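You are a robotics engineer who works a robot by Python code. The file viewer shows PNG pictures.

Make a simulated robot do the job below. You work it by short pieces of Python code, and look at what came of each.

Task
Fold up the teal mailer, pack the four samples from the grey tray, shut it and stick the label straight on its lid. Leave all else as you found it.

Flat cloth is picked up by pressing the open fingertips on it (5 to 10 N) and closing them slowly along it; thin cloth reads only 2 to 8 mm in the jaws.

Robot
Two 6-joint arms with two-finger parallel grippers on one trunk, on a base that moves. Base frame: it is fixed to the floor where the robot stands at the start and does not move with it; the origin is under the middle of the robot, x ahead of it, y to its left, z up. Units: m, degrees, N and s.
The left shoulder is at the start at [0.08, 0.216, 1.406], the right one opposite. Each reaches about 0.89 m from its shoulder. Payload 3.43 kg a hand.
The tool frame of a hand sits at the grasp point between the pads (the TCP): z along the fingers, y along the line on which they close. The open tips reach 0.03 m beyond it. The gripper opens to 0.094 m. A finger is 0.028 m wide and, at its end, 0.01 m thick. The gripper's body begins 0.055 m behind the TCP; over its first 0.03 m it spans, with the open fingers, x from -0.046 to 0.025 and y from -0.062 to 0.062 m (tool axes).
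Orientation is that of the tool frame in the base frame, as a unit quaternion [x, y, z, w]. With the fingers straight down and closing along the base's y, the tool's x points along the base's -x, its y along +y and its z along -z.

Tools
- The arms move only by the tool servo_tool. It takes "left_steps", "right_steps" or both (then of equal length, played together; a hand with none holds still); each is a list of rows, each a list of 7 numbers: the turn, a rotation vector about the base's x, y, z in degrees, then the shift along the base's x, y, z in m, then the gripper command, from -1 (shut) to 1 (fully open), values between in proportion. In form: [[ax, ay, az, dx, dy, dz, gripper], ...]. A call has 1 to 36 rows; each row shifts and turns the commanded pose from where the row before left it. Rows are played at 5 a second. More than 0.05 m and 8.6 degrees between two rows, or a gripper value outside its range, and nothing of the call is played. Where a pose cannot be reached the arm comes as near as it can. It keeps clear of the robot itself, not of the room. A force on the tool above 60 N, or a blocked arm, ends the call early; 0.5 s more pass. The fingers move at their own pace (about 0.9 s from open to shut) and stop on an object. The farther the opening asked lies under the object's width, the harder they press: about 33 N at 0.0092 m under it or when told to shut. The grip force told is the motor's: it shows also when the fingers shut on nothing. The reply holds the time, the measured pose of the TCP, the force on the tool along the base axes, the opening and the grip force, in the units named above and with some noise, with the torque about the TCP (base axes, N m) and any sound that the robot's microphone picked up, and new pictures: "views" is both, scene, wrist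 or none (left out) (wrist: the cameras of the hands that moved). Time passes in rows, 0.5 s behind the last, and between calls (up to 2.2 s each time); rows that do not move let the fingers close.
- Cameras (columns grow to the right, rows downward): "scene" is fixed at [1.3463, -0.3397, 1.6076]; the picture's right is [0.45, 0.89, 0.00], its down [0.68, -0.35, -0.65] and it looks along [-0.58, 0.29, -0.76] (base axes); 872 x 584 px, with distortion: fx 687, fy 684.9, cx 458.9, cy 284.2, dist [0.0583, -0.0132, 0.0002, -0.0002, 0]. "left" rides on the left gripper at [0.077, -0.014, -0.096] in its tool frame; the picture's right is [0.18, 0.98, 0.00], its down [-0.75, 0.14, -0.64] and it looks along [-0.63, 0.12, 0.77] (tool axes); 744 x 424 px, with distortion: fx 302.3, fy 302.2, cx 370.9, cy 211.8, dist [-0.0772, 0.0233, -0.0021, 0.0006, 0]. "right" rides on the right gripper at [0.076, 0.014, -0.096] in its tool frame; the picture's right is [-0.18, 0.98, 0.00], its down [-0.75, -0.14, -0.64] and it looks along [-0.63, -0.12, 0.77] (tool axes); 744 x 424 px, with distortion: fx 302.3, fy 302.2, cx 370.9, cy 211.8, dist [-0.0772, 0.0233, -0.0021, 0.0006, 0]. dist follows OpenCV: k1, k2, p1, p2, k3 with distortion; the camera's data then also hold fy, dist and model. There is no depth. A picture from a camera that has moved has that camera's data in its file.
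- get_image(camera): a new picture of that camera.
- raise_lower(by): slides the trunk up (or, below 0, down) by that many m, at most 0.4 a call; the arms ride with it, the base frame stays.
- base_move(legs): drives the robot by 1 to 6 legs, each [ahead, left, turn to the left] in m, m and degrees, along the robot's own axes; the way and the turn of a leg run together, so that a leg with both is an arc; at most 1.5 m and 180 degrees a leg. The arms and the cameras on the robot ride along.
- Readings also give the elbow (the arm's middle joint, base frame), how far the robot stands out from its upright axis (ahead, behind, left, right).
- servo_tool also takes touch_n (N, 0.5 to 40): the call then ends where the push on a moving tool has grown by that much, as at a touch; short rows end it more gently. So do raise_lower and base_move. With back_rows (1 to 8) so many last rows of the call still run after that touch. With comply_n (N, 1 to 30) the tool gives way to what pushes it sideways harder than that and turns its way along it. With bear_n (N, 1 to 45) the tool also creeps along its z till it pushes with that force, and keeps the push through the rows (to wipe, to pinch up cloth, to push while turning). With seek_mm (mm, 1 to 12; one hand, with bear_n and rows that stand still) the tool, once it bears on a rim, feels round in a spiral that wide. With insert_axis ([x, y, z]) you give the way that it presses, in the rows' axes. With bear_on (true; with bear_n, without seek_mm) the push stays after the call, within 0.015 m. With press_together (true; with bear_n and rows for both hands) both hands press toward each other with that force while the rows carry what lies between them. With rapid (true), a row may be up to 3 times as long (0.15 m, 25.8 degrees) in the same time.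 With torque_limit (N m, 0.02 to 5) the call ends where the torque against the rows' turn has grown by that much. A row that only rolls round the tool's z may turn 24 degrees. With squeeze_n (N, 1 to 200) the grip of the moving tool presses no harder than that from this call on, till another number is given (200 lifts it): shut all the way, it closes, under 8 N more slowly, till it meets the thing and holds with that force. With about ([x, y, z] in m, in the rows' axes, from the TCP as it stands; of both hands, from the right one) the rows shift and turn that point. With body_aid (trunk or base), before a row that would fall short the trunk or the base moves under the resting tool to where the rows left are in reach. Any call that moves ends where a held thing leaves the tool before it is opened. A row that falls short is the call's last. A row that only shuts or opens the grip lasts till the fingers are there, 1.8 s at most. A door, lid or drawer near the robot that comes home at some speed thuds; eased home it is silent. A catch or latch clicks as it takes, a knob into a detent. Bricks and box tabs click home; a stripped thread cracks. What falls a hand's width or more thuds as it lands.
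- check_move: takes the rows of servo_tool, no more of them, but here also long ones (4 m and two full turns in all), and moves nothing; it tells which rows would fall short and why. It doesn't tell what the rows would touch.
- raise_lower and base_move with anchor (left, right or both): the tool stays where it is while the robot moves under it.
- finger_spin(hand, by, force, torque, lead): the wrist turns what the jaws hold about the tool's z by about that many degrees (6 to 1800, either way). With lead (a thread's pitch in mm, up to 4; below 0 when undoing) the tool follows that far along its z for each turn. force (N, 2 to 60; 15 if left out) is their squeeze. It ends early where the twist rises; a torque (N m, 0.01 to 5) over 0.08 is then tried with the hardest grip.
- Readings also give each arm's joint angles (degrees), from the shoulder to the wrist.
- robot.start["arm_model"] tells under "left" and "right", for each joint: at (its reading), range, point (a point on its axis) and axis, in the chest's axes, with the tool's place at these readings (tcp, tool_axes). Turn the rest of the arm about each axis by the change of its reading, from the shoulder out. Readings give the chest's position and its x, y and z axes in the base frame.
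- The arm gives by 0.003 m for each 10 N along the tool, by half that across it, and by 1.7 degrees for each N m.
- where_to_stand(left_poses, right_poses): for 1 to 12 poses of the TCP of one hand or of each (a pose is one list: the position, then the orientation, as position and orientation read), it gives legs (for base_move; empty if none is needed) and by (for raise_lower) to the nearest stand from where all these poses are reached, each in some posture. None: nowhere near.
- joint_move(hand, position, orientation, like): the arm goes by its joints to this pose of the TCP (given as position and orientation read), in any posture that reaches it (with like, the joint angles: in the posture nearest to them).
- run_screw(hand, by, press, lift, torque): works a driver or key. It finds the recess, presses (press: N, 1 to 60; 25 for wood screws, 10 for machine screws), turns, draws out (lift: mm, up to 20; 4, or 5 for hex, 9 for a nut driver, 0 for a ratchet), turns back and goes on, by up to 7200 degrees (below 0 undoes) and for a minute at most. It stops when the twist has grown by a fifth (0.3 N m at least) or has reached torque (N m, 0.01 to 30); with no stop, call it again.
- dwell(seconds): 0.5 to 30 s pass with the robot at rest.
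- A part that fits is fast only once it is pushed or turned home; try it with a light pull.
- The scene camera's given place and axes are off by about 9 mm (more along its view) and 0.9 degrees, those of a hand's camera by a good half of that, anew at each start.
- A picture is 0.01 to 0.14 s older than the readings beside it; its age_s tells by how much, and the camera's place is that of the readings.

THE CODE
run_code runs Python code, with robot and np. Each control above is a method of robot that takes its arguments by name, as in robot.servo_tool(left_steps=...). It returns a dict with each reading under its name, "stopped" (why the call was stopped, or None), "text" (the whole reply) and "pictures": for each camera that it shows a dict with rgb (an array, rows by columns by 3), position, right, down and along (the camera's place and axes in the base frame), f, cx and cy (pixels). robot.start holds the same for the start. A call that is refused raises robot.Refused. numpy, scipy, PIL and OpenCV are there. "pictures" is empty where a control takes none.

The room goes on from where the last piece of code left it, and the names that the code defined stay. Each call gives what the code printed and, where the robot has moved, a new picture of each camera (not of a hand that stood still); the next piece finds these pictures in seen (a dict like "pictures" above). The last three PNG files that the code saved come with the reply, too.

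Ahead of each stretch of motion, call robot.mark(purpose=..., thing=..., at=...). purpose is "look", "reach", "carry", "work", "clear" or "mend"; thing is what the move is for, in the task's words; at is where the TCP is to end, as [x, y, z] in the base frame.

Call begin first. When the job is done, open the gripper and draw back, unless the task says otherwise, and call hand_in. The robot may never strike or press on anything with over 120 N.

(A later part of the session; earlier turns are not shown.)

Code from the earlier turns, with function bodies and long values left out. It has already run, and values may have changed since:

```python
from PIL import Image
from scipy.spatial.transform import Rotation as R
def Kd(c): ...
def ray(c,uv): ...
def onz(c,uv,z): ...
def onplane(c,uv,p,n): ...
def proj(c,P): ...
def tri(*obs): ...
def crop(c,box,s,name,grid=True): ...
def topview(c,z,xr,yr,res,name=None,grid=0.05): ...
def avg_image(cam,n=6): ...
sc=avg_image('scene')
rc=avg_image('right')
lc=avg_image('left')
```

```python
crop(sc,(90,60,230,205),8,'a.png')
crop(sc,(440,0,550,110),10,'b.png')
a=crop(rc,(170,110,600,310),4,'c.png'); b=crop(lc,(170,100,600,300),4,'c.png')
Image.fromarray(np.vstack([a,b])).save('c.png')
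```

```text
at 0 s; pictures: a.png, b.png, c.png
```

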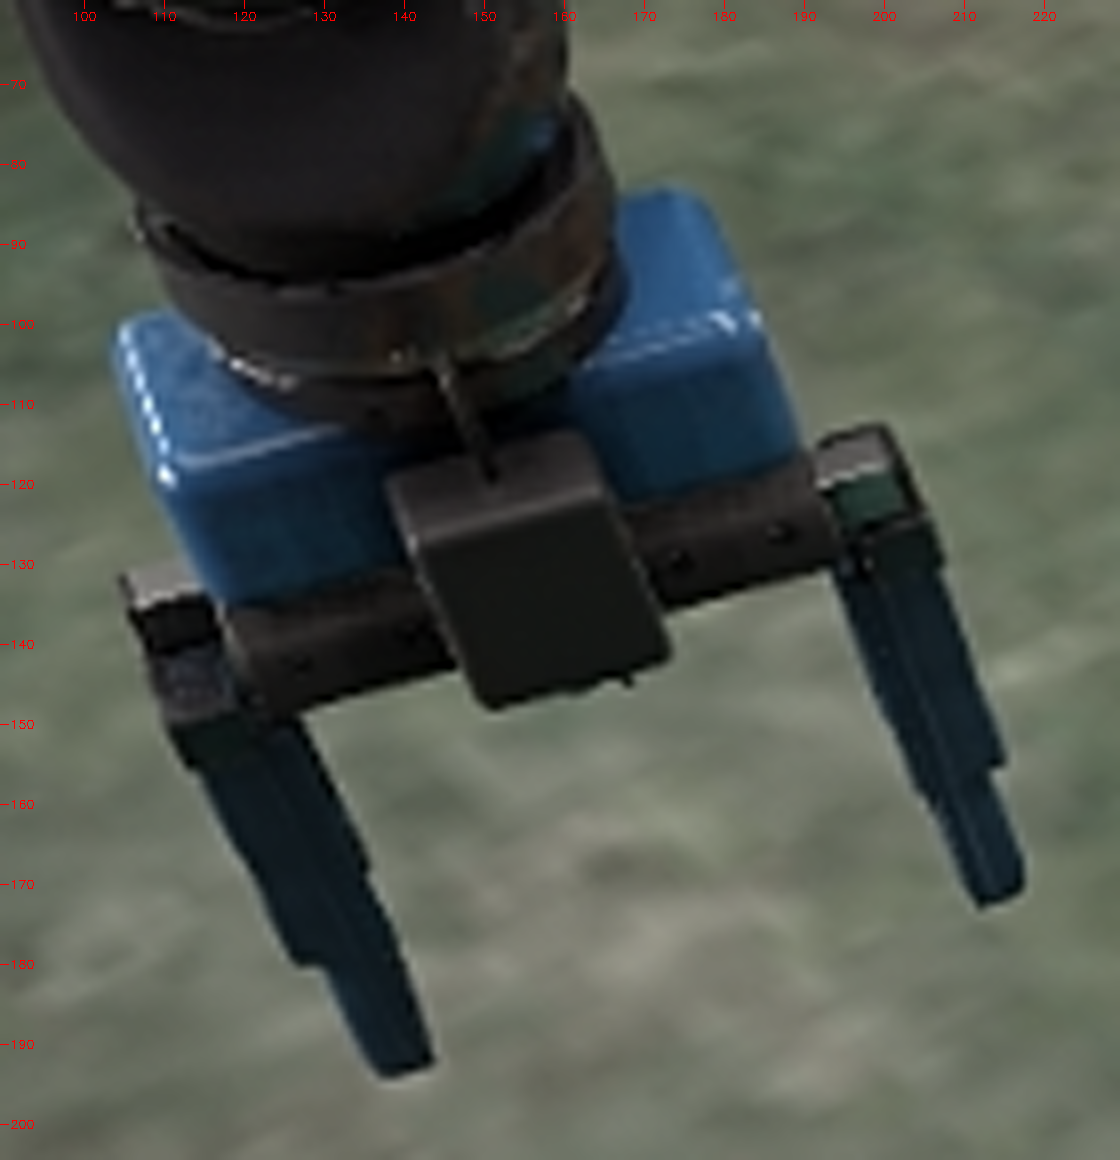

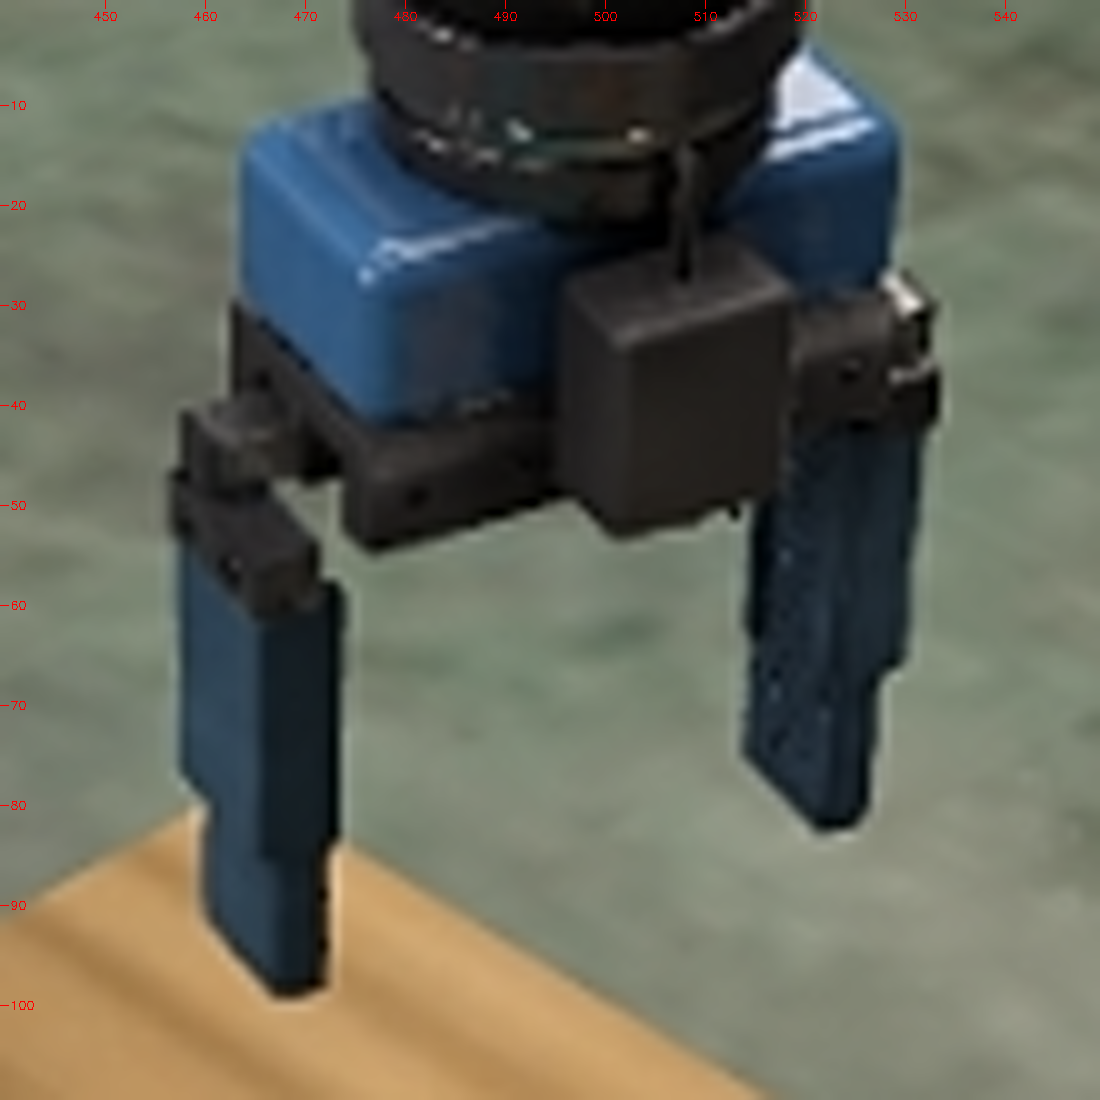

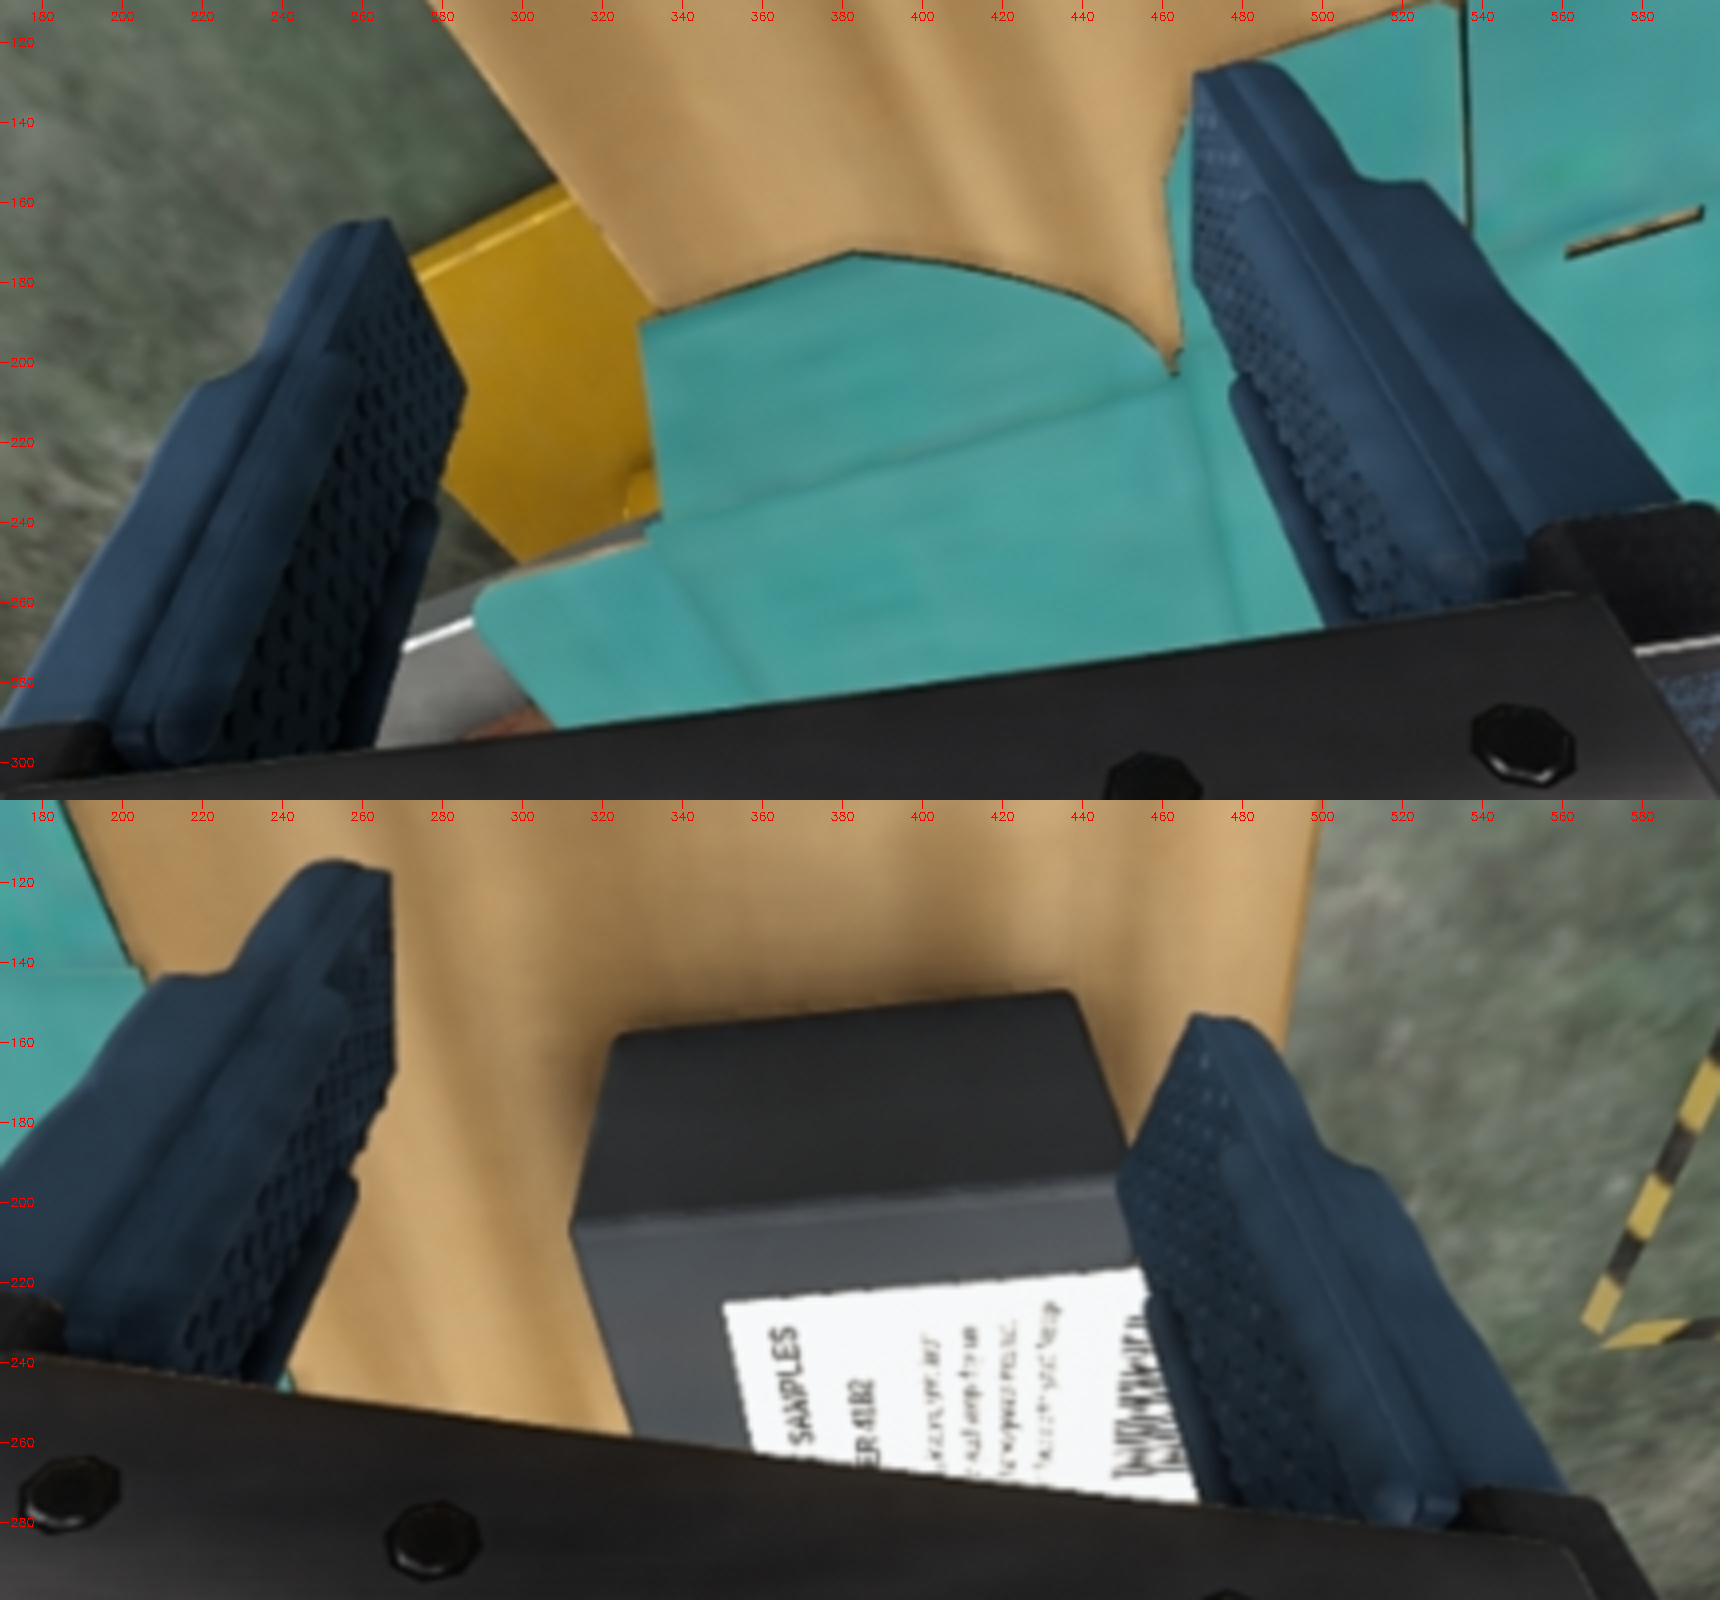

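```python
from scipy.optimize import least_squares
def Rx(a): return R.from_euler('x',a,degrees=True).as_matrix()
def Ry(a): return R.from_euler('y',a,degrees=True).as_matrix()
def Rz(a): return R.from_euler('z',a,degrees=True).as_matrix()
def T(Rm=None,p=(0,0,0)):
    M=np.eye(4); 
    if Rm is not None: M[:3,:3]=Rm
    M[:3,3]=p; return M
def ap(M,p): return np.array(p,float)@M[:3,:3].T+M[:3,3]
G0=dict(a=.125,b=.083,hF=.076,hB=.078,ae=.122,le=.075,e0=.002,e1=.073,ec=.05,e2=.063,e3=.006,ws=.082,hS=.078,t=.007,wi=.078,hI=.076,xs=.119,ys=.044,aL=.116,dL=.162,dW=.062,w1=.065,w2=.125,w3=.156,aT=.113,dT=.072)
ANG=['F','B','Fn','Ff','Bn','Bf','Sn','Sf','Tn','Tf','In','If','L','Wn','Wf','K']
def frames(g,q):
    # panel frames in box frame; local coords as in the flat blank, measured from hinge
    M={}
    M['base']=T()
    M['F']=T(Rx(q['F']),(0,g['b'],0)); M['B']=T(Rx(-q['B']),(0,-g['b'],0))
    for e,s in (('n',-1),('f',1)):
        M['F'+e]=M['F']@T(Ry(-s*q['F'+e]),(s*g['ae'],0,0))
        M['B'+e]=M['B']@T(Ry(-s*q['B'+e]),(s*g['ae'],0,0))
        M['S'+e]=T(Ry(-s*q['S'+e]),(s*g['a'],0,0))
        M['T'+e]=M['S'+e]@T(Ry(-s*q['T'+e]),(s*g['hS'],0,0))
        M['I'+e]=M['T'+e]@T(Ry(-s*q['I'+e]),(s*g['t'],0,0))
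    M['L']=M['B']@T(Rx(-q['L']),(0,-g['hB'],0))
    for e,s in (('n',-1),('f',1)):
        M['W'+e]=M['L']@T(Ry(-s*q['W'+e]),(s*g['aL'],0,0))
    M['K']=M['L']@T(Rx(-q['K']),(0,-g['dL'],0))
    return M
def feats(g,q):
    M=frames(g,q);P={}
    for e,s in (('n',-1),('f',1)):
        for w,k in (('F',1),('B',-1)):
            P['slot'+e+w]=np.array([s*g['xs'],k*g['ys'],0])
            P['cut'+e+w]=np.array([s*g['ae'],k*g['b'],0])
            P['S'+e+w]=ap(M['S'+e],(s*g['hS'],k*g['ws'],0))
            P['Ir'+e+w]=ap(M['I'+e],(0,k*g['wi'],0))
            P['I'+e+w]=ap(M['I'+e],(s*g['hI'],k*g['wi'],0))
            E=M[w+e]
            P[w+e+'_tip']=ap(E,(s*g['le'],k*g['e2'],0))
            P[w+e+'_ch']=ap(E,(s*g['ec'],k*g['e1'],0))
            P[w+e+'_root']=ap(E,(0,k*g['e1'],0))
            P[w+e+'_bot']=ap(E,(s*g['le'],k*g['e3'],0))
            P[w+e+'_top']=ap(M[w],(s*g['ae'],k*g['h'+w],0))
        W=M['W'+e]
        P['W'+e+'_tf']=ap(W,(s*g['dW'],-g['w2'],0));P['W'+e+'_tb']=ap(W,(s*g['dW'],-g['w1'],0))
        P['W'+e+'_rf']=ap(W,(0,-g['w3'],0));P['W'+e+'_rb']=ap(W,(0,-.003,0))
        P['L'+e]=ap(M['L'],(s*g['aL'],-g['dL'],0))
        P['Kr'+e]=ap(M['K'],(s*g['aT'],0,0));P['K'+e]=ap(M['K'],(s*g['aT'],-g['dT'],0))
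    return P
obsS=dict(InB=(273.9,194.6),InF=(350.4,159.8),SnB=(293.1,223.6),SnF=(379.2,183.5),Bn_tip=(261.5,240.9),Bn_ch=(261.5,253.1),Bn_root=(274.6,273.8),Bn_bot=(292.4,226.6),
 Fn_tip=(408.1,171.1),Fn_ch=(420.9,174.9),Fn_root=(441.6,191.4),Fn_bot=(383.1,183.4),cutnB=(317.8,252.6),cutnF=(405.6,208.9),slotnB=(340.8,243.1),slotnF=(386.2,220.2),
 slotfB=(426.5,340.5),slotfF=(474.5,311.8),cutfB=(404.6,356.3),cutfF=(497.1,300.5),SfB=(438.9,396.8),SfF=(533.1,336.2),IfB=(480.9,438.5),IfF=(568.1,378.2),
 Bf_tip=(400.6,417.6),Bf_ch=(382.5,409.8),Bf_bot=(433.2,397.2),Bf_root=(360.6,384.7),Ff_tip=(561.1,314.4),Ff_ch=(556.2,300.5),Ff_bot=(533.4,332.2),Ff_root=(535.0,278.4),
 Wn_tf=(176.8,289.2),Wn_tb=(213.7,271.8),Wn_rf=(178.7,326.5),Wn_rb=(274.8,279.5),Ln=(174.5,329.2),Lf=(245.2,446.0),Wf_tf=(293.8,472.0),Wf_tb=(336,446),Wf_rf=(250.8,443.1),Wf_rb=(353.7,381.3),
 Krn=(176,331.2),Krf=(243.7,443.3),Kn=(125.7,356.8),Kf=(188.6,475.0))
obsR=dict(slotnB=(578.2,167.7),slotnF=(671.2,140.2),SnB=(535.8,101.7),Bn_bot=(528.8,109.4),cutnF=(719.8,122.7),Wn_tf=(329.5,190.3),Wn_tb=(382.6,172.9),Wn_rb=(463.1,203.7),Wn_rf=(335.1,239.5),Ln=(330.9,241.2),Bn_ch=(461.2,154.5),slotfF=(627.3,280.9),cutfF=(656.4,275.1),Ff_tip=(685.3,294.2),Ff_ch=(700.3,283.4),Ff_bot=(648.4,301.4),SfF=(643.9,304.5),IfF=(629.2,328.7))
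obsL=dict(slotnF=(87.3,144.8),cutnF=(125.3,140.8),SnF=(72.8,44.4),Fn_bot=(83.5,51.5),Fn_tip=(150.5,51.5),Fn_ch=(177.9,83.9),Fn_root=(201.5,141.1),Wf_rb=(50.2,285.7),Wf_tb=(38.4,309.5),Bf_tip=(94.6,315.9),Bf_ch=(79.5,307.9))
def corr(c,x):
    # x: shift (right,down,along) m and rotvec (deg) in camera axes
    A=np.array([c['right'],c['down'],c['along']]).T
    u,s_,vt=np.linalg.svd(A);A=u@vt
    A2=A@R.from_rotvec(np.radians(x[3:6])).as_matrix()
    d=dict(c);d['position']=np.array(c['position'])+A@np.array(x[:3]);d['right'],d['down'],d['along']=A2.T
    return d
def toolT(r,h): return T(R.from_quat(r[h+'_orientation']).as_matrix(),r[h+'_position'])
TR0=toolT(robot.start,'right');TL0=toolT(robot.start,'left')
tipobs=[('r','r',(1,-1),(266.3,164.3)),('r','r',(-1,-1),(286.3,206.5)),('r','r',(1,1),(468.3,128)),('r','r',(-1,1),(467.8,178.3)),
('l','l',(1,-1),(267,117.5)),('l','l',(-1,-1),(268.8,167)),('l','l',(1,1),(467.5,152.8)),('l','l',(-1,1),(448.8,195.3)),
('s','r',(-1,-1),(144,192.3)),('s','r',(-1,1),(211.8,173)),('s','l',(-1,-1),(472.4,98.5)),('s','l',(-1,1),(521,82.7)),('s','l',(1,1),(513.8,75.2))]
gk=list(G0)
def unpack(x):
    g=dict(zip(gk,x[:len(gk)]));i=len(gk)
    q=dict(zip(ANG,x[i:i+len(ANG)]));i+=len(ANG)
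    return g,q,x[i:i+4],x[i+4:i+10],x[i+10:i+16],x[i+16:i+22],x[i+22:]
def res(x):
    g,q,bp,cs,cr,cl,f=unpack(x)
    P=feats(g,q);B=T(Rz(bp[3]),bp[:3]);r=[]
    C=dict(s=corr(sc,cs),r=corr(rc,cr),l=corr(lc,cl))
    for c,o in ((C['s'],obsS),(C['r'],obsR),(C['l'],obsL)):
        r+=list(((proj(c,ap(B,[P[k] for k in o]))-np.array(list(o.values())))/.5).ravel())
    for cn,h,(sx,sy),uv in tipobs:
        r+=list((proj(C[cn],ap(TR0 if h=='r' else TL0,(sx*f[0],sy*f[1],f[2])))[0]-uv)/.7)
    r+=list(cs[:3]/.007)+list(cs[3:]/.6)+list(cr[:3]/.003)+list(cr[3:]/.4)+list(cl[:3]/.003)+list(cl[3:]/.4)
    r+=[(g[k]-G0[k])/.01 for k in gk]+[(g['a']-g['ae']-.003)/.001,(g['t']-.007)/.001,(q['Tn']-q['In'])/3,(q['Tf']-q['If'])/3]+[q[k]/20 for k in ANG]+[(f[0]-.014)/.002,(f[1]-.047)/.001,(f[2]-.03)/.001]
    return np.array(r)
x0=np.r_[[G0[k] for k in gk],np.zeros(len(ANG)),.69,-.1,.803,10,np.zeros(18),.014,.047,.03]
sol=least_squares(res,x0,loss='soft_l1',x_scale='jac')
g,q0,bp,cs,cr,cl,f=unpack(sol.x)
sd=np.sqrt(np.diag(np.linalg.inv(sol.jac.T@sol.jac)));gs,qs,bps,*_=unpack(sd)
print({k:round(v*1000,1) for k,v in g.items()});print({k:(round(v,1),round(qs[k],1)) for k,v in q0.items()});print(bp,bps,cs,cr,cl,f,sep='\n');print(np.sqrt(np.mean(sol.fun**2)),np.abs(sol.fun).max())
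P=feats(g,q0);print({k:round(v[2]*1000,1) for k,v in P.items()})
```

```text
{'a': np.float64(125.8), 'b': np.float64(83.0), 'hF': np.float64(76.0), 'hB': np.float64(75.7), 'ae': np.float64(122.8), 'le': np.float64(76.3), 'e0': np.float64(2.0), 'e1': np.float64(71.9), 'ec': np.float64(52.3), 'e2': np.float64(59.0), 'e3': np.float64(5.9), 'ws': np.float64(83.1), 'hS': np.float64(78.2), 't': np.float64(7.0), 'wi': np.float64(75.7), 'hI': np.float64(74.9), 'xs': np.float64(119.0), 'ys': np.float64(43.3), 'aL': np.float64(114.7), 'dL': np.float64(160.9), 'dW': np.float64(68.2), 'w1': np.float64(71.0), 'w2': np.float64(129.2), 'w3': np.float64(154.3), 'aT': np.float64(109.0), 'dT': np.float64(71.5)}
{'F': (np.float64(0.4), np.float64(0.4)), 'B': (np.float64(-0.8), np.float64(0.5)), 'Fn': (np.float64(0.2), np.float64(0.5)), 'Ff': (np.float64(-0.7), np.float64(0.6)), 'Bn': (np.float64(-0.1), np.float64(0.6)), 'Bf': (np.float64(0.3), np.float64(0.7)), 'Sn': (np.float64(-0.3), np.float64(0.5)), 'Sf': (np.float64(-0.1), np.float64(0.6)), 'Tn': (np.float64(0.2), np.float64(1.5)), 'Tf': (np.float64(-0.1), np.float64(1.5)), 'In': (np.float64(0.2), np.float64(1.7)), 'If': (np.float64(-0.1), np.float64(1.6)), 'L': (np.float64(0.8), np.float64(0.6)), 'Wn': (np.float64(0.6), np.float64(0.6)), 'Wf': (np.float64(0.2), np.float64(0.8)), 'K': (np.float64(0.3), np.float64(0.9))}
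[ 0.7039 -0.1077  0.8017  9.9622]
[0.0007 0.0005 0.0012 0.0678]
[-0.0039  0.0092 -0.0049 -0.4461  0.1161 -0.1423]
[ 0.0006  0.0004 -0.0005 -0.0528  0.4794  0.6028]
[ 0.0007  0.0013 -0.0024 -0.878   0.5706 -0.1675]
[0.0134 0.0479 0.0303]
0.8067460438666152 4.16885600150664
{'slotnF': np.float64(0.0), 'cutnF': np.float64(0.0), 'SnF': np.float64(-0.5), 'IrnF': np.float64(-0.5), 'InF': np.float64(-0.4), 'Fn_tip': np.float64(0.6), 'Fn_ch': np.float64(0.6), 'Fn_root': np.float64(0.4), 'Fn_bot': np.float64(0.3), 'Fn_top': np.float64(0.5), 'slotnB': np.float64(0.0), 'cutnB': np.float64(0.0), 'SnB': np.float64(-0.5), 'IrnB': np.float64(-0.5), 'InB': np.float64(-0.4), 'Bn_tip': np.float64(-1.0), 'Bn_ch': np.float64(-1.2), 'Bn_root': np.float64(-1.0), 'Bn_bot': np.float64(-0.2), 'Bn_top': np.float64(-1.1), 'Wn_tf': np.float64(-0.4), 'Wn_tb': np.float64(-0.4), 'Wn_rf': np.float64(-1.1), 'Wn_rb': np.float64(-1.1), 'Ln': np.float64(-1.1), 'Krn': np.float64(-1.1), 'Kn': np.float64(-0.7), 'slotfF': np.float64(0.0), 'cutfF': np.float64(0.0), 'SfF': np.float64(-0.1), 'IrfF': np.float64(-0.1), 'IfF': np.float64(-0.5), 'Ff_tip': np.float64(-0.5), 'Ff_ch': np.float64(-0.2), 'Ff_root': np.float64(0.4), 'Ff_bot': np.float64(-0.9), 'Ff_top': np.float64(0.5), 'slotfB': np.float64(0.0), 'cutfB': np.float64(0.0), 'SfB': np.float64(-0.1), 'IrfB': np.float64(-0.1), 'IfB': np.float64(-0.5), 'Bf_tip': np.float64(-0.4), 'Bf_ch': np.float64(-0.7), 'Bf_root': np.float64(-1.0), 'Bf_bot': np.float64(0.4), 'Bf_top': np.float64(-1.1), 'Wf_tf': np.float64(-0.9), 'Wf_tb': np.float64(-0.9), 'Wf_rf': np.float64(-1.1), 'Wf_rb': np.float64(-1.1), 'Lf': np.float64(-1.1), 'Krf': np.float64(-1.1), 'Kf': np.float64(-0.7)}
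at 0 s; pictures: none, as the robot has not moved
```

```python
CAL=dict(scene=cs.copy(),right=cr.copy(),left=cl.copy())
scC,rcC,lcC=corr(sc,cs),corr(rc,cr),corr(lc,cl)
for uv in [(147.3,253),(457,83),(445,583),(333,452),(500,107),(215,214)]:
    print(uv,onz(scC,uv,.80))
print('left edge', onz(lcC,(517,0),.8), onz(lcC,(492,150),.8))
print('right cam corner',onz(rcC,(267,96),.8),onz(rcC,(335,186),.8),onz(rcC,(744,419),.8),onz(rcC,(710,423),.8))
crop(sc,(480,90,640,220),8,'a.png')
crop(sc,(520,90,872,450),4,'b.png')
crop(sc,(150,440,460,584),5,'c.png');
```

```text
(147.3, 253) [ 0.4775 -0.4473  0.8   ]
(457, 83) [0.2809 0.196  0.8   ]
(445, 583) [ 1.1345 -0.2509  0.8   ]
(333, 452) [ 0.9297 -0.3077  0.8   ]
(500, 107) [0.3897 0.2344 0.8   ]
(215, 214) [ 0.4373 -0.3319  0.8   ]
left edge [0.4011 0.2583 0.8   ] [0.5159 0.2925 0.8   ]
right cam corner [ 0.4702 -0.4484  0.8   ] [ 0.5703 -0.4162  0.8   ] [1.6957 0.6138 0.8   ] [1.7375 0.5442 0.8   ]
at 0 s; pictures: a.png, b.png, c.png
```

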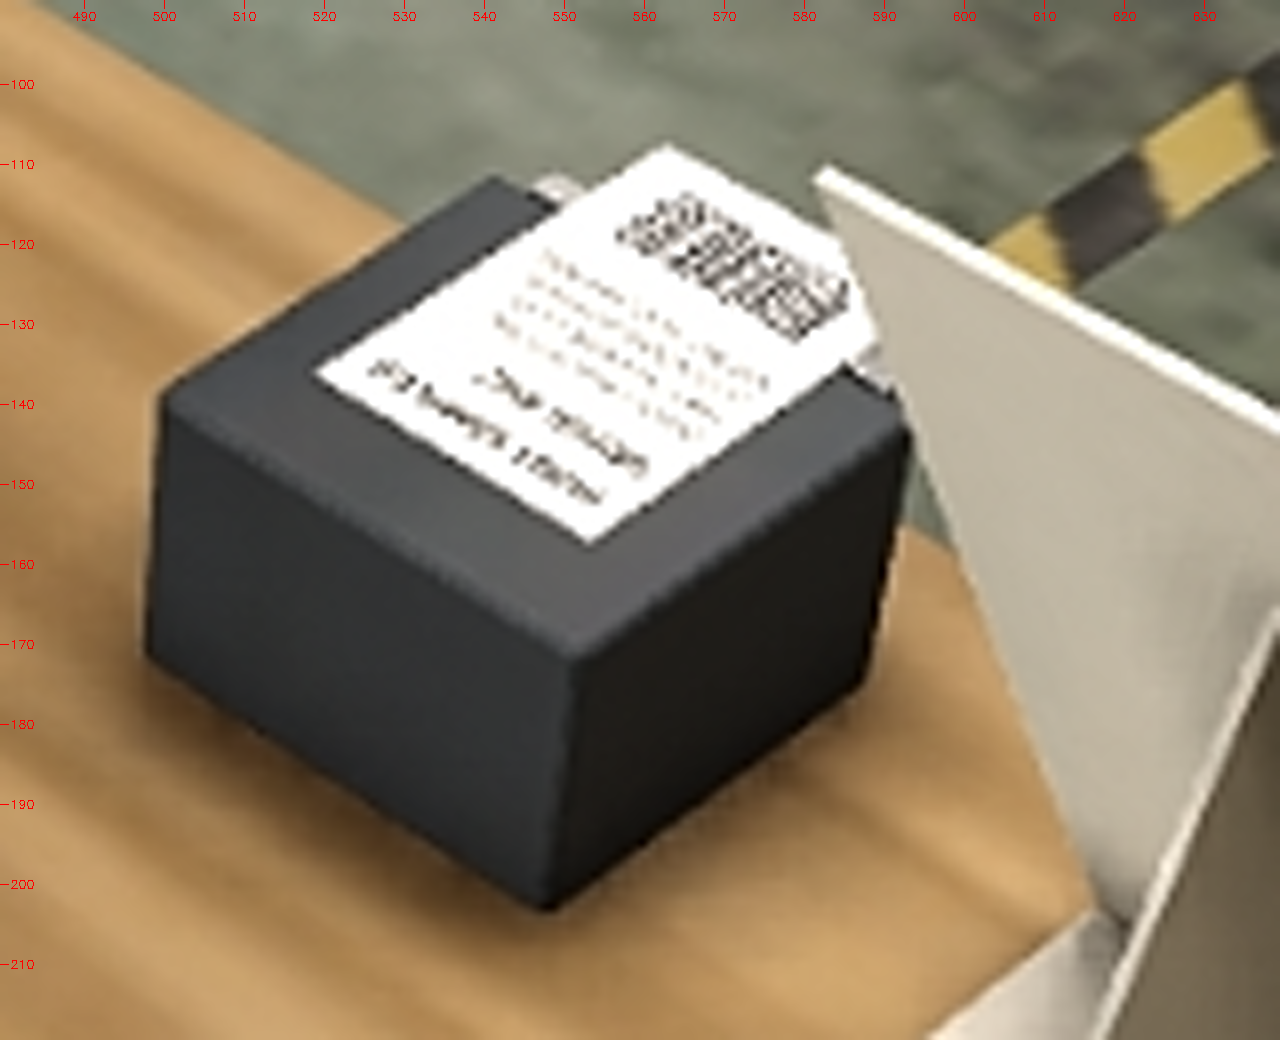

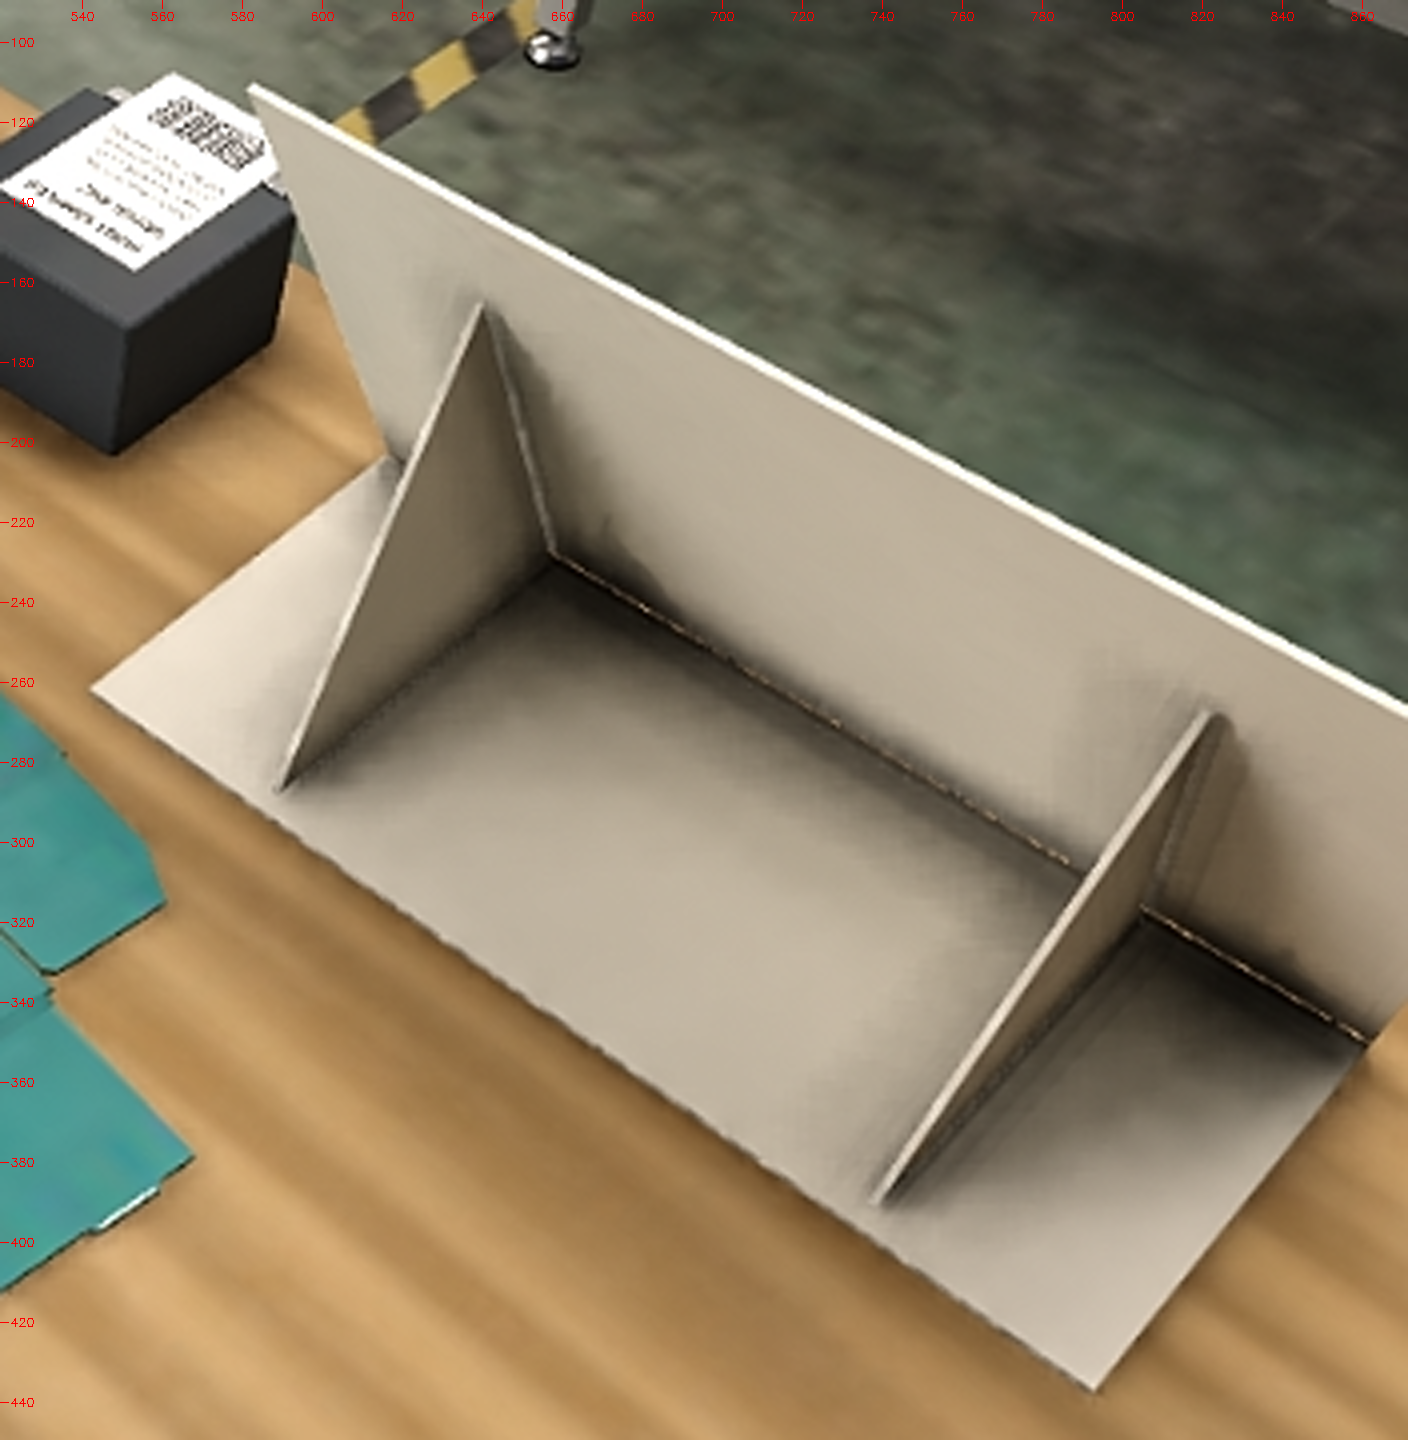

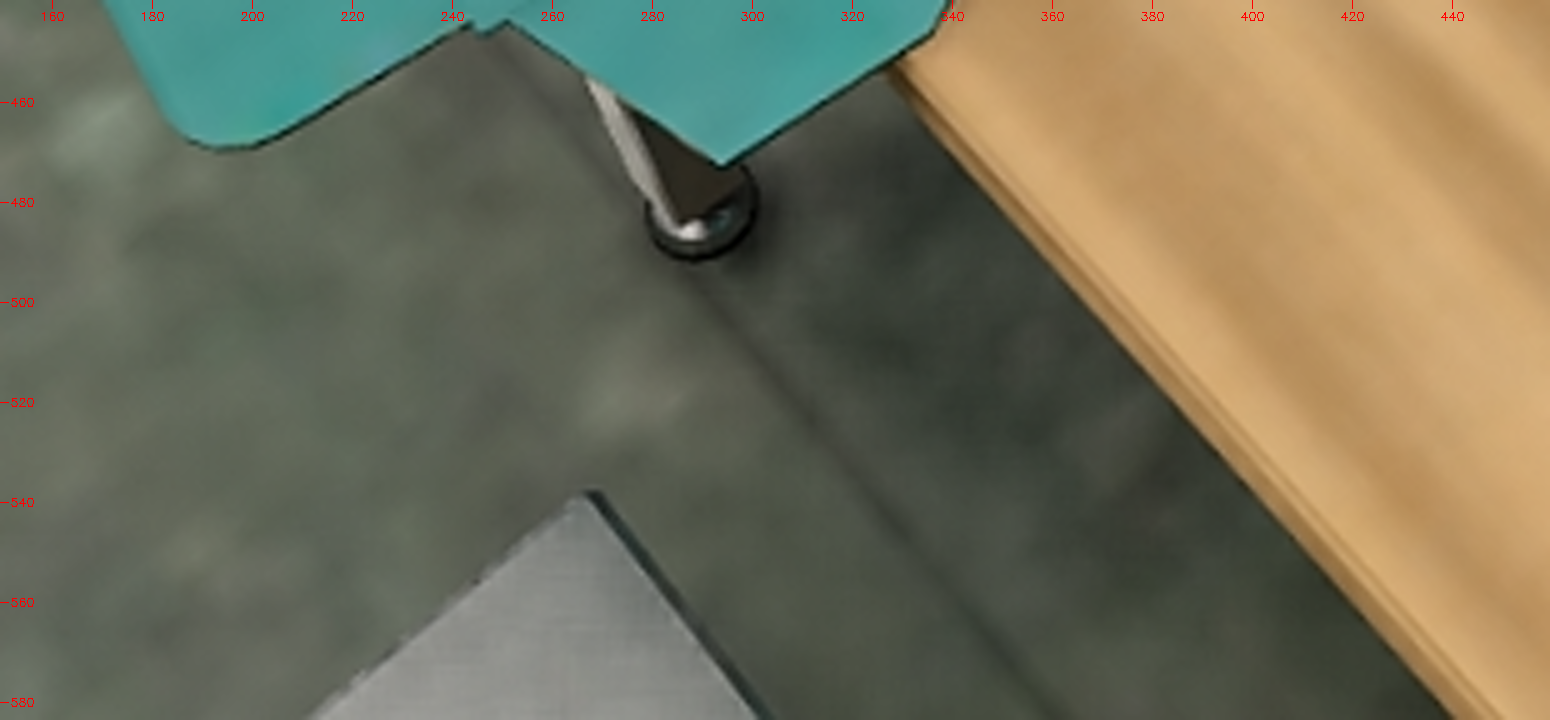

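```python
AM=robot.start['arm_model']
TH=16.8
TAB=T(Rz(TH),(0.472,-0.449,0.0)); TABi=np.linalg.inv(TAB)
def tb(p): return ap(TABi,p)
def wb(p): return ap(TAB,p)
print('disp bottom',[tb(onz(scC,uv,.8)) for uv in [(497.7,171.3),(547.8,203.3),(587.5,174.5)]])
print('disp L',[tb(onz(lcC,uv,.8)) for uv in [(323,158),(437,147)]])
p,e=tri((scC,(518.7,136)),(lcC,(350.3,225)));print('label corner',p,e,tb(p))
print('label',[tb(onz(scC,uv,p[2])) for uv in [(518.7,136),(553.3,157.3),(562.8,107.5)]])
print('disp top',[tb(onz(scC,uv,p[2])) for uv in [(499,139),(551.5,171.5),(593,141),(541,111.3)]])
print('rack base',[tb(onz(scC,uv,.803)) for uv in [(542,261.5),(793,437),(616,203),(861,350)]])
for z in (1.04,1.06,1.08): print(z,tb(onz(scC,(582,111),z)))
print('blank',tb(bp[:3]),'leg',tb(onz(scC,(290,482),0)))
for z in (.4,.5,.6,.7,.8): print('grey',z,tb(onz(scC,(267,538),z)),tb(onz(rcC,(275,271),z)),tb(onz(rcC,(287,265),z)))
print('yellow',tb(onz(rcC,(275,178),.1)),tb(onz(rcC,(310,157),.1)),tb(onz(rcC,(300,250),.1)))
print('tray',[tb(onz(rcC,uv,z)) for uv,z in [((716,384),.83),((704,413),.83),((648,394),.83),((709,379),.8)]])
JI=[0,1,3,4,5,6]
def fk(h,q,chest=None,allp=False):
    m=AM[h];M=np.eye(4) if chest is None else chest.copy();pts=[]
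    for j,a in zip(JI,q):
        ax=np.array(m['axis'][j]);ax=ax/np.linalg.norm(ax);p=np.array(m['point'][j])
        pts.append(ap(M,p))
        Rm=R.from_rotvec(ax*np.radians(a-m['at'][j])).as_matrix()
        M=M@T(Rm,p-Rm@p)
    A=np.array(m['tool_axes']).T;u,s_,vt=np.linalg.svd(A)
    M=M@T(u@vt,m['tcp'])
    return (M,pts) if allp else M
LIM={h:np.array([AM[h]['range'][j] for j in JI],float) for h in AM}
def perr(A,B): return np.r_[(A[:3,3]-B[:3,3]),0.2*R.from_matrix(A[:3,:3]@B[:3,:3].T).as_rotvec()]
def ik(h,M,q0,chest):
    lo,hi=LIM[h].T
    s=least_squares(lambda q:perr(fk(h,q,chest),M),np.clip(q0,lo+.01,hi-.01),bounds=(lo,hi),xtol=1e-5,ftol=1e-9,gtol=1e-10,max_nfev=60)
    return s.x,np.linalg.norm(s.fun)
def chestT(r): return T(np.array(r['chest axes']).T,r['chest position'])
def jq(r,h): return np.array(r[h+'_joint angles'])[JI]
last=robot.start
for h in ('left','right'): print(fk(h,jq(last,h),chestT(last))[:3,3],last[h+'_position'])
```

```text
disp bottom [array([0.2472, 0.5397, 0.8   ]), array([0.363 , 0.5423, 0.8   ]), array([0.3623, 0.6477, 0.8   ])]
disp L [array([0.2487, 0.5376, 0.8   ]), array([0.2482, 0.645 , 0.8   ])]
label corner [0.5651 0.1687 0.8755] [9.682779208287053e-05, 9.682779208286422e-05] [0.2676 0.5644 0.8755]
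label [array([0.2676, 0.5643, 0.8755]), array([0.3445, 0.5647, 0.8755]), array([0.2668, 0.6782, 0.8755])]
disp top [array([0.2503, 0.5346, 0.8755]), array([0.3658, 0.5362, 0.8755]), array([0.3625, 0.6441, 0.8755]), array([0.2476, 0.6425, 0.8755])]
rack base [array([0.4465, 0.434 , 0.803 ]), array([0.8659, 0.4396, 0.803 ]), array([0.4437, 0.623 , 0.803 ]), array([0.8618, 0.6297, 0.803 ])]
1.04 [0.4265 0.5025 1.04  ]
1.06 [0.4423 0.4791 1.06  ]
1.08 [0.4581 0.4558 1.08  ]
blank [0.3206 0.2597 0.8017] leg [ 0.0786  0.0403 -0.    ]
grey 0.4 [ 0.3336 -0.0953  0.4   ] [ 0.5301 -0.5407  0.4   ] [ 0.5241 -0.4845  0.4   ]
grey 0.5 [ 0.3783 -0.1005  0.5   ] [ 0.4431 -0.4404  0.5   ] [ 0.438  -0.3928  0.5   ]
grey 0.6 [ 0.4231 -0.1057  0.6   ] [ 0.3561 -0.3401  0.6   ] [ 0.3519 -0.3011  0.6   ]
grey 0.7 [ 0.4679 -0.1109  0.7   ] [ 0.2691 -0.2398  0.7   ] [ 0.2658 -0.2093  0.7   ]
grey 0.8 [ 0.5127 -0.1161  0.8   ] [ 0.1821 -0.1394  0.8   ] [ 0.1797 -0.1176  0.8   ]
yellow [ 0.3573 -0.4866  0.1   ] [ 0.3459 -0.3181  0.1   ] [ 0.7252 -0.6394  0.1   ]
tray [array([0.9318, 0.471 , 0.83  ]), array([1.1874, 0.4937, 0.83  ]), array([0.9273, 0.3419, 0.83  ]), array([1.0119, 0.4959, 0.8   ])]
[0.4794 0.167  0.9509] [0.4777, 0.1658, 0.9508]
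[ 0.4805 -0.3641  0.9577] [0.4804, -0.3644, 0.9574]
at 0 s; pictures: none, as the robot has not moved
```

```python
from scipy.spatial.transform import Slerp
from scipy.ndimage import gaussian_filter1d
def nrm(v): v=np.array(v,float); return v/np.linalg.norm(v)
def ori(z,x):
    z=nrm(z);x=np.array(x,float);x=nrm(x-z*np.dot(x,z));return np.array([x,np.cross(z,x),z]).T
def rang(A,B): return np.degrees(np.linalg.norm(R.from_matrix(A[:3,:3]@B[:3,:3].T).as_rotvec()))
def lerpT(A,B,s):
    rv=R.from_matrix(B[:3,:3]@A[:3,:3].T).as_rotvec()
    return T(R.from_rotvec(rv*s).as_matrix()@A[:3,:3],A[:3,3]*(1-s)+B[:3,3]*s)
def dense(W,v,w,rnd):
    # W: list of (pose,grip); resample uniformly in "row" metric, corners rounded
    seg=[max(np.linalg.norm(b[0][:3,3]-a[0][:3,3])/v,rang(a[0],b[0])/w,abs(b[1]-a[1])/.5,1e-6) for a,b in zip(W[:-1],W[1:])]
    S=np.r_[0,np.cumsum(seg)];N=max(int(S[-1]*10),10);ss=np.linspace(0,S[-1],N+1);V=[]
    for s in ss:
        i=min(np.searchsorted(S,s,side='right')-1,len(seg)-1);t=(s-S[i])/seg[i]
        M=lerpT(W[i][0],W[i+1][0],t);qq=R.from_matrix(M[:3,:3]).as_quat()
        if V and np.dot(qq,V[-1][3:7])<0: qq=-qq
        V.append(np.r_[M[:3,3],qq,W[i][1]*(1-t)+W[i+1][1]*t])
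    V=np.array(V)
    if rnd>0 and len(W)>2:
        k=min(int(rnd*10*4)+1,N)
        E=np.vstack([2*V[0]-V[k:0:-1],V,2*V[-1]-V[-2:-k-2:-1]])
        V=gaussian_filter1d(E,rnd*10,axis=0,mode='nearest')[k:-k]
    return V,S[-1]
def sample(V,n,ease=True):
    if ease and n>=4:
        r=min(3,n//3+1);wv=np.array([min(1,(i+.7)/r,(n-i-.3)/r) for i in range(n)])
    else: wv=np.ones(n)
    t=np.cumsum(wv)/wv.sum()*(len(V)-1);out=[]
    for x in t:
        i=min(int(x),len(V)-2);y=V[i]+(V[i+1]-V[i])*(x-i)
        out.append((T(R.from_quat(y[3:7]).as_matrix(),y[:3]),float(np.clip(y[7],-1,1))))
    return out
CMD={h:toolT(last,h) for h in ('left','right')};GR={'left':1.,'right':1.}
def gw(width): return float(np.clip(width/0.094*2-1,-1,1))
def plan(paths,v=.035,w=7.,rnd=.8,n=None,ease=True,start=None):
    D={}
    for h,W in paths.items():
        s0=start[h] if start else (CMD[h],GR[h]);L=[s0]
        for x in W: L.append(x if isinstance(x,tuple) else (x,L[-1][1]))
        D[h]=dense(L,v,w,rnd)+(L[-1],)
    if n is None:
        m=max(d[1] for d in D.values());n=max(1,int(np.ceil(m+(min(2.2,m*.6) if ease else 0))))
    out={h:sample(d[0],n,ease) for h,d in D.items()}
    for h in out: out[h][-1]=D[h][2]
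    return out
def rows(h,seq,M0=None):
    M=CMD[h] if M0 is None else M0;o=[]
    for N,gr in seq:
        o.append([float(a) for a in np.r_[np.degrees(R.from_matrix(N[:3,:3]@M[:3,:3].T).as_rotvec()),N[:3,3]-M[:3,3],gr]]);M=N
    return o
def ikchk(h,seq,chest=None,q=None,every=1,verbose=True):
    chest=chestT(last) if chest is None else chest;q=jq(last,h) if q is None else q;Q=[];E=[]
    for x in seq[::every]+[seq[-1]]:
        M=x[0] if isinstance(x,tuple) else x
        q,e=ik(h,M,q,chest);Q.append(q);E.append(e)
    Q=np.array(Q)
    if verbose: print(h,'maxerr mm %.1f@%d'%(max(E)*1000,int(np.argmax(E))*every),'min',Q.min(0).round(),'max',Q.max(0).round(),'end',Q[-1].round(),'jump %.0f'%(np.abs(np.diff(Q,axis=0)).max()/every if len(Q)>1 else 0))
    return Q,E
LOG=[]
def show(r,hs=('left','right')):
    print('stopped:',r['stopped'],'t',r.get('time_s'))
    for h in hs:
        M=toolT(r,h)
        print(h,'tab',tb(M[:3,3]),'dev',((M[:3,3]-CMD[h][:3,3])@TAB[:3,:3]*1000).round(1),'%.1fdeg'%rang(M,CMD[h]),'F(tab)',(np.array(r[h+'_ft_force'])@TAB[:3,:3]).round(1),'M',(np.array(r[h+'_moment'])@TAB[:3,:3]).round(2),'w',r[h+'_gripper_width'],'gf',r[h+'_finger_force'],'q',jq(r,h).round())
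    known=('time_s','left_','right_','trunk','robot x','stands','chest')
    for l in r['text'].split('\n'):
        if not l.startswith(known) or 'mean' in l: print('  |',l)
def run(P,sync=False,quiet=False,**kw):
    global last
    n=len(next(iter(P.values())))
    for i in range(0,n,36):
        a={h+'_steps':rows(h,s[i:i+36]) for h,s in P.items()}
        r=robot.servo_tool(**a,**kw);last=r;LOG.append(r)
        for h,s in P.items():
            CMD[h],GR[h]=s[i:i+36][-1]
        if r['stopped']: break
    if not quiet: show(r)
    if r['stopped'] or sync:
        for h in P: CMD[h]=toolT(r,h)
    return r
def mark(p,t,M): robot.mark(purpose=p,thing=t,at=[float(x) for x in (M[:3,3] if np.ndim(M)==2 else M)])
def base_leg(x,y,hd):
    x0,y0,h0=last['robot x, y, heading'];dth=(hd-h0+180)%360-180
    d=Rz(-h0-dth/2)[:2,:2]@np.array([x-x0,y-y0]);k=np.sinc(np.radians(dth)/2/np.pi)
    return [float(d[0]/k),float(d[1]/k),float(dth)]
Z0=0.801
BOX=T(Rz(bp[3]),(bp[0],bp[1],Z0))
stand=wb((-.35,.24,0));chestP=T(Rz(TH),(stand[0],stand[1],1.4053))
qz={k:0. for k in ANG}
def Kgrip(B,qB=0,phi=0,yaw=15):
    q=dict(qz,B=qB,L=phi-qB);M=frames(g,q)['K']
    d=np.array([np.cos(np.radians(yaw)),np.sin(np.radians(yaw)),0])
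    return B@M@T(ori(d,(0,-1,0)),np.array([-.072,-.033,0])-.03*d)
BOX1=TAB@T(None,(.20,.26,Z0))
st={h:(chestP@np.linalg.inv(chestT(last))@CMD[h],1.) for h in CMD}
pre=Kgrip(BOX)@T(None,(0,0,-.07))
P=plan({'right':[(pre,gw(.03)),Kgrip(BOX),Kgrip(BOX1)]+[Kgrip(BOX1,b,min(b,50)) for b in range(10,121,10)]},start=st)
Q,E=ikchk('right',P['right'],chestP,every=2);print(Q.round(),np.round(E,3))
H=BOX1@T(ori((0,0,-1),(0,1,0)),(.045,0,.031))
BOX2=TAB@T(Rz(90),(.12,.24,Z0))
P=plan({'left':[H,BOX2@np.linalg.inv(BOX1)@H]},start=st);ikchk('left',P['left'],chestP,every=2);
print(base_leg(stand[0],stand[1],TH))
```

```text
right maxerr mm 91.6@22 min [  -9.  -30.   81.   -7. -114. -172.] max [ 36.  13. 125.  91. -16. -21.] end [  -9.  -30.  124.    3.  -16. -142.] jump 38
[[  20.   13.  102.   -0. -114.  -21.]
 [  19.    8.  106.   -3. -105.  -27.]
 [  17.    1.  109.   -5.  -91.  -34.]
 [  17.   -6.  111.   -7.  -74.  -41.]
 [  17.  -12.  109.   -6.  -55.  -49.]
 [  19.  -16.  104.   -0.  -36.  -62.]
 [  23.  -18.   97.   25.  -19.  -96.]
 [  28.  -17.   87.   91.  -19. -172.]
 [  32.  -16.   86.   84.  -29. -172.]
 [  33.  -14.   85.   79.  -35. -172.]
 [  28.   -9.   81.   77.  -32. -172.]
 [  34.  -11.   84.   76.  -41. -172.]
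 [  36.  -16.   95.   69.  -45. -172.]
 [  29.  -21.  108.   58.  -38. -172.]
 [  19.  -26.  118.   45.  -29. -172.]
 [   9.  -29.  125.   34.  -24. -172.]
 [  -0.  -30.  125.   29.  -19. -169.]
 [  -9.  -30.  124.    3.  -16. -142.]
 [  -9.  -30.  124.    3.  -16. -142.]] [0.    0.    0.    0.    0.    0.    0.    0.001 0.041 0.079 0.087 0.092 0.088 0.073 0.053 0.026 0.    0.    0.   ]
left maxerr mm 0.0@2 min [ -24.   10.   47.    0. -115.  -62.] max [ -8.  34. 105.   0. -81.  24.] end [-24.  11.  82.   0. -93.  24.] jump 7
[0.021086023828466777, -0.3302393538166413, 16.900000000000006]
at 0 s; pictures: none, as the robot has not moved
```

```python
def Kgrip(B,qB=0,phi=0,yaw=45):
    q=dict(qz,B=qB,L=phi-qB);M=frames(g,q)['K']
    d=np.array([np.cos(np.radians(yaw)),np.sin(np.radians(yaw)),0])
    return B@M@T(ori(d,(-d[1],d[0],0)),np.array([-.068,-.030,0])-.03*d)
for dz in (0,-.08,-.15):
  for yaw in (30,45,60):
    ch=chestP.copy();ch[2,3]+=dz
    st={h:(ch@np.linalg.inv(chestT(last))@CMD[h],1.) for h in CMD}
    k=lambda *a:Kgrip(*a,yaw=yaw)
    P=plan({'right':[(k(BOX)@T(None,(0,0,-.07)),gw(.03)),k(BOX),k(BOX1)]+[k(BOX1,b,min(b,50)) for b in range(10,121,10)]},start=st)
    print(dz,yaw,end=' ');Q,E=ikchk('right',P['right'],ch,every=2)
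```

```text
0 30 right maxerr mm 0.0@10 min [   2.  -25.   13.    2. -114.  -58.] max [ 48.  22. 129. 111. -43.  11.] end [  2. -25. 129.  31. -43.  11.] jump 17
0 45 right maxerr mm 21.5@16 min [   9.  -16.   12.    2. -114.  -52.] max [ 50.  28. 130.  95. -69.   9.] end [  9. -16. 130.  37. -69.   9.] jump 18
0 60 right maxerr mm 222.0@30 min [  20.   14.    2.    2. -114.  -59.] max [ 48.  54. 100.  84. -85. -18.] end [ 20.  53.   2.  62. -98. -48.] jump 16
-0.08 30 right maxerr mm 0.0@28 min [   2.  -21.   65.    2. -114.  -26.] max [ 48.  14. 141. 101. -57.  21.] end [  2. -21. 141.  25. -57.  21.] jump 11
-0.08 45 right maxerr mm 0.0@10 min [   9.  -10.   50.    2. -115.  -28.] max [ 50.  14. 140.  93. -83.  19.] end [  9. -10. 140.  35. -83.  19.] jump 13
-0.08 60 right maxerr mm 251.0@30 min [  17.   14.    2.    2. -115.  -53.] max [ 48.  64. 101.  85. -94. -16.] end [  17.   64.    2.   56. -106.  -35.] jump 17
-0.15 30 right maxerr mm 15.9@30 min [   4.  -12.   84.    2. -115.  -20.] max [ 48.  14. 147.  95. -65.  25.] end [  4. -12. 147.  25. -70.  25.] jump 9
-0.15 45 right maxerr mm 1.6@32 min [  10.   -1.   72.    2. -115.  -20.] max [ 50.  14. 147.  91. -83.  28.] end [ 10.   0. 147.  35. -97.  28.] jump 10
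-0.15 60 right maxerr mm 3.6@26 min [  12.    8.   55.    2. -115.  -20.] max [ 48.  20. 140.  88. -97.  32.] end [  12.   11.  140.   46. -114.   32.] jump 11
at 0 s; pictures: none, as the robot has not moved
```

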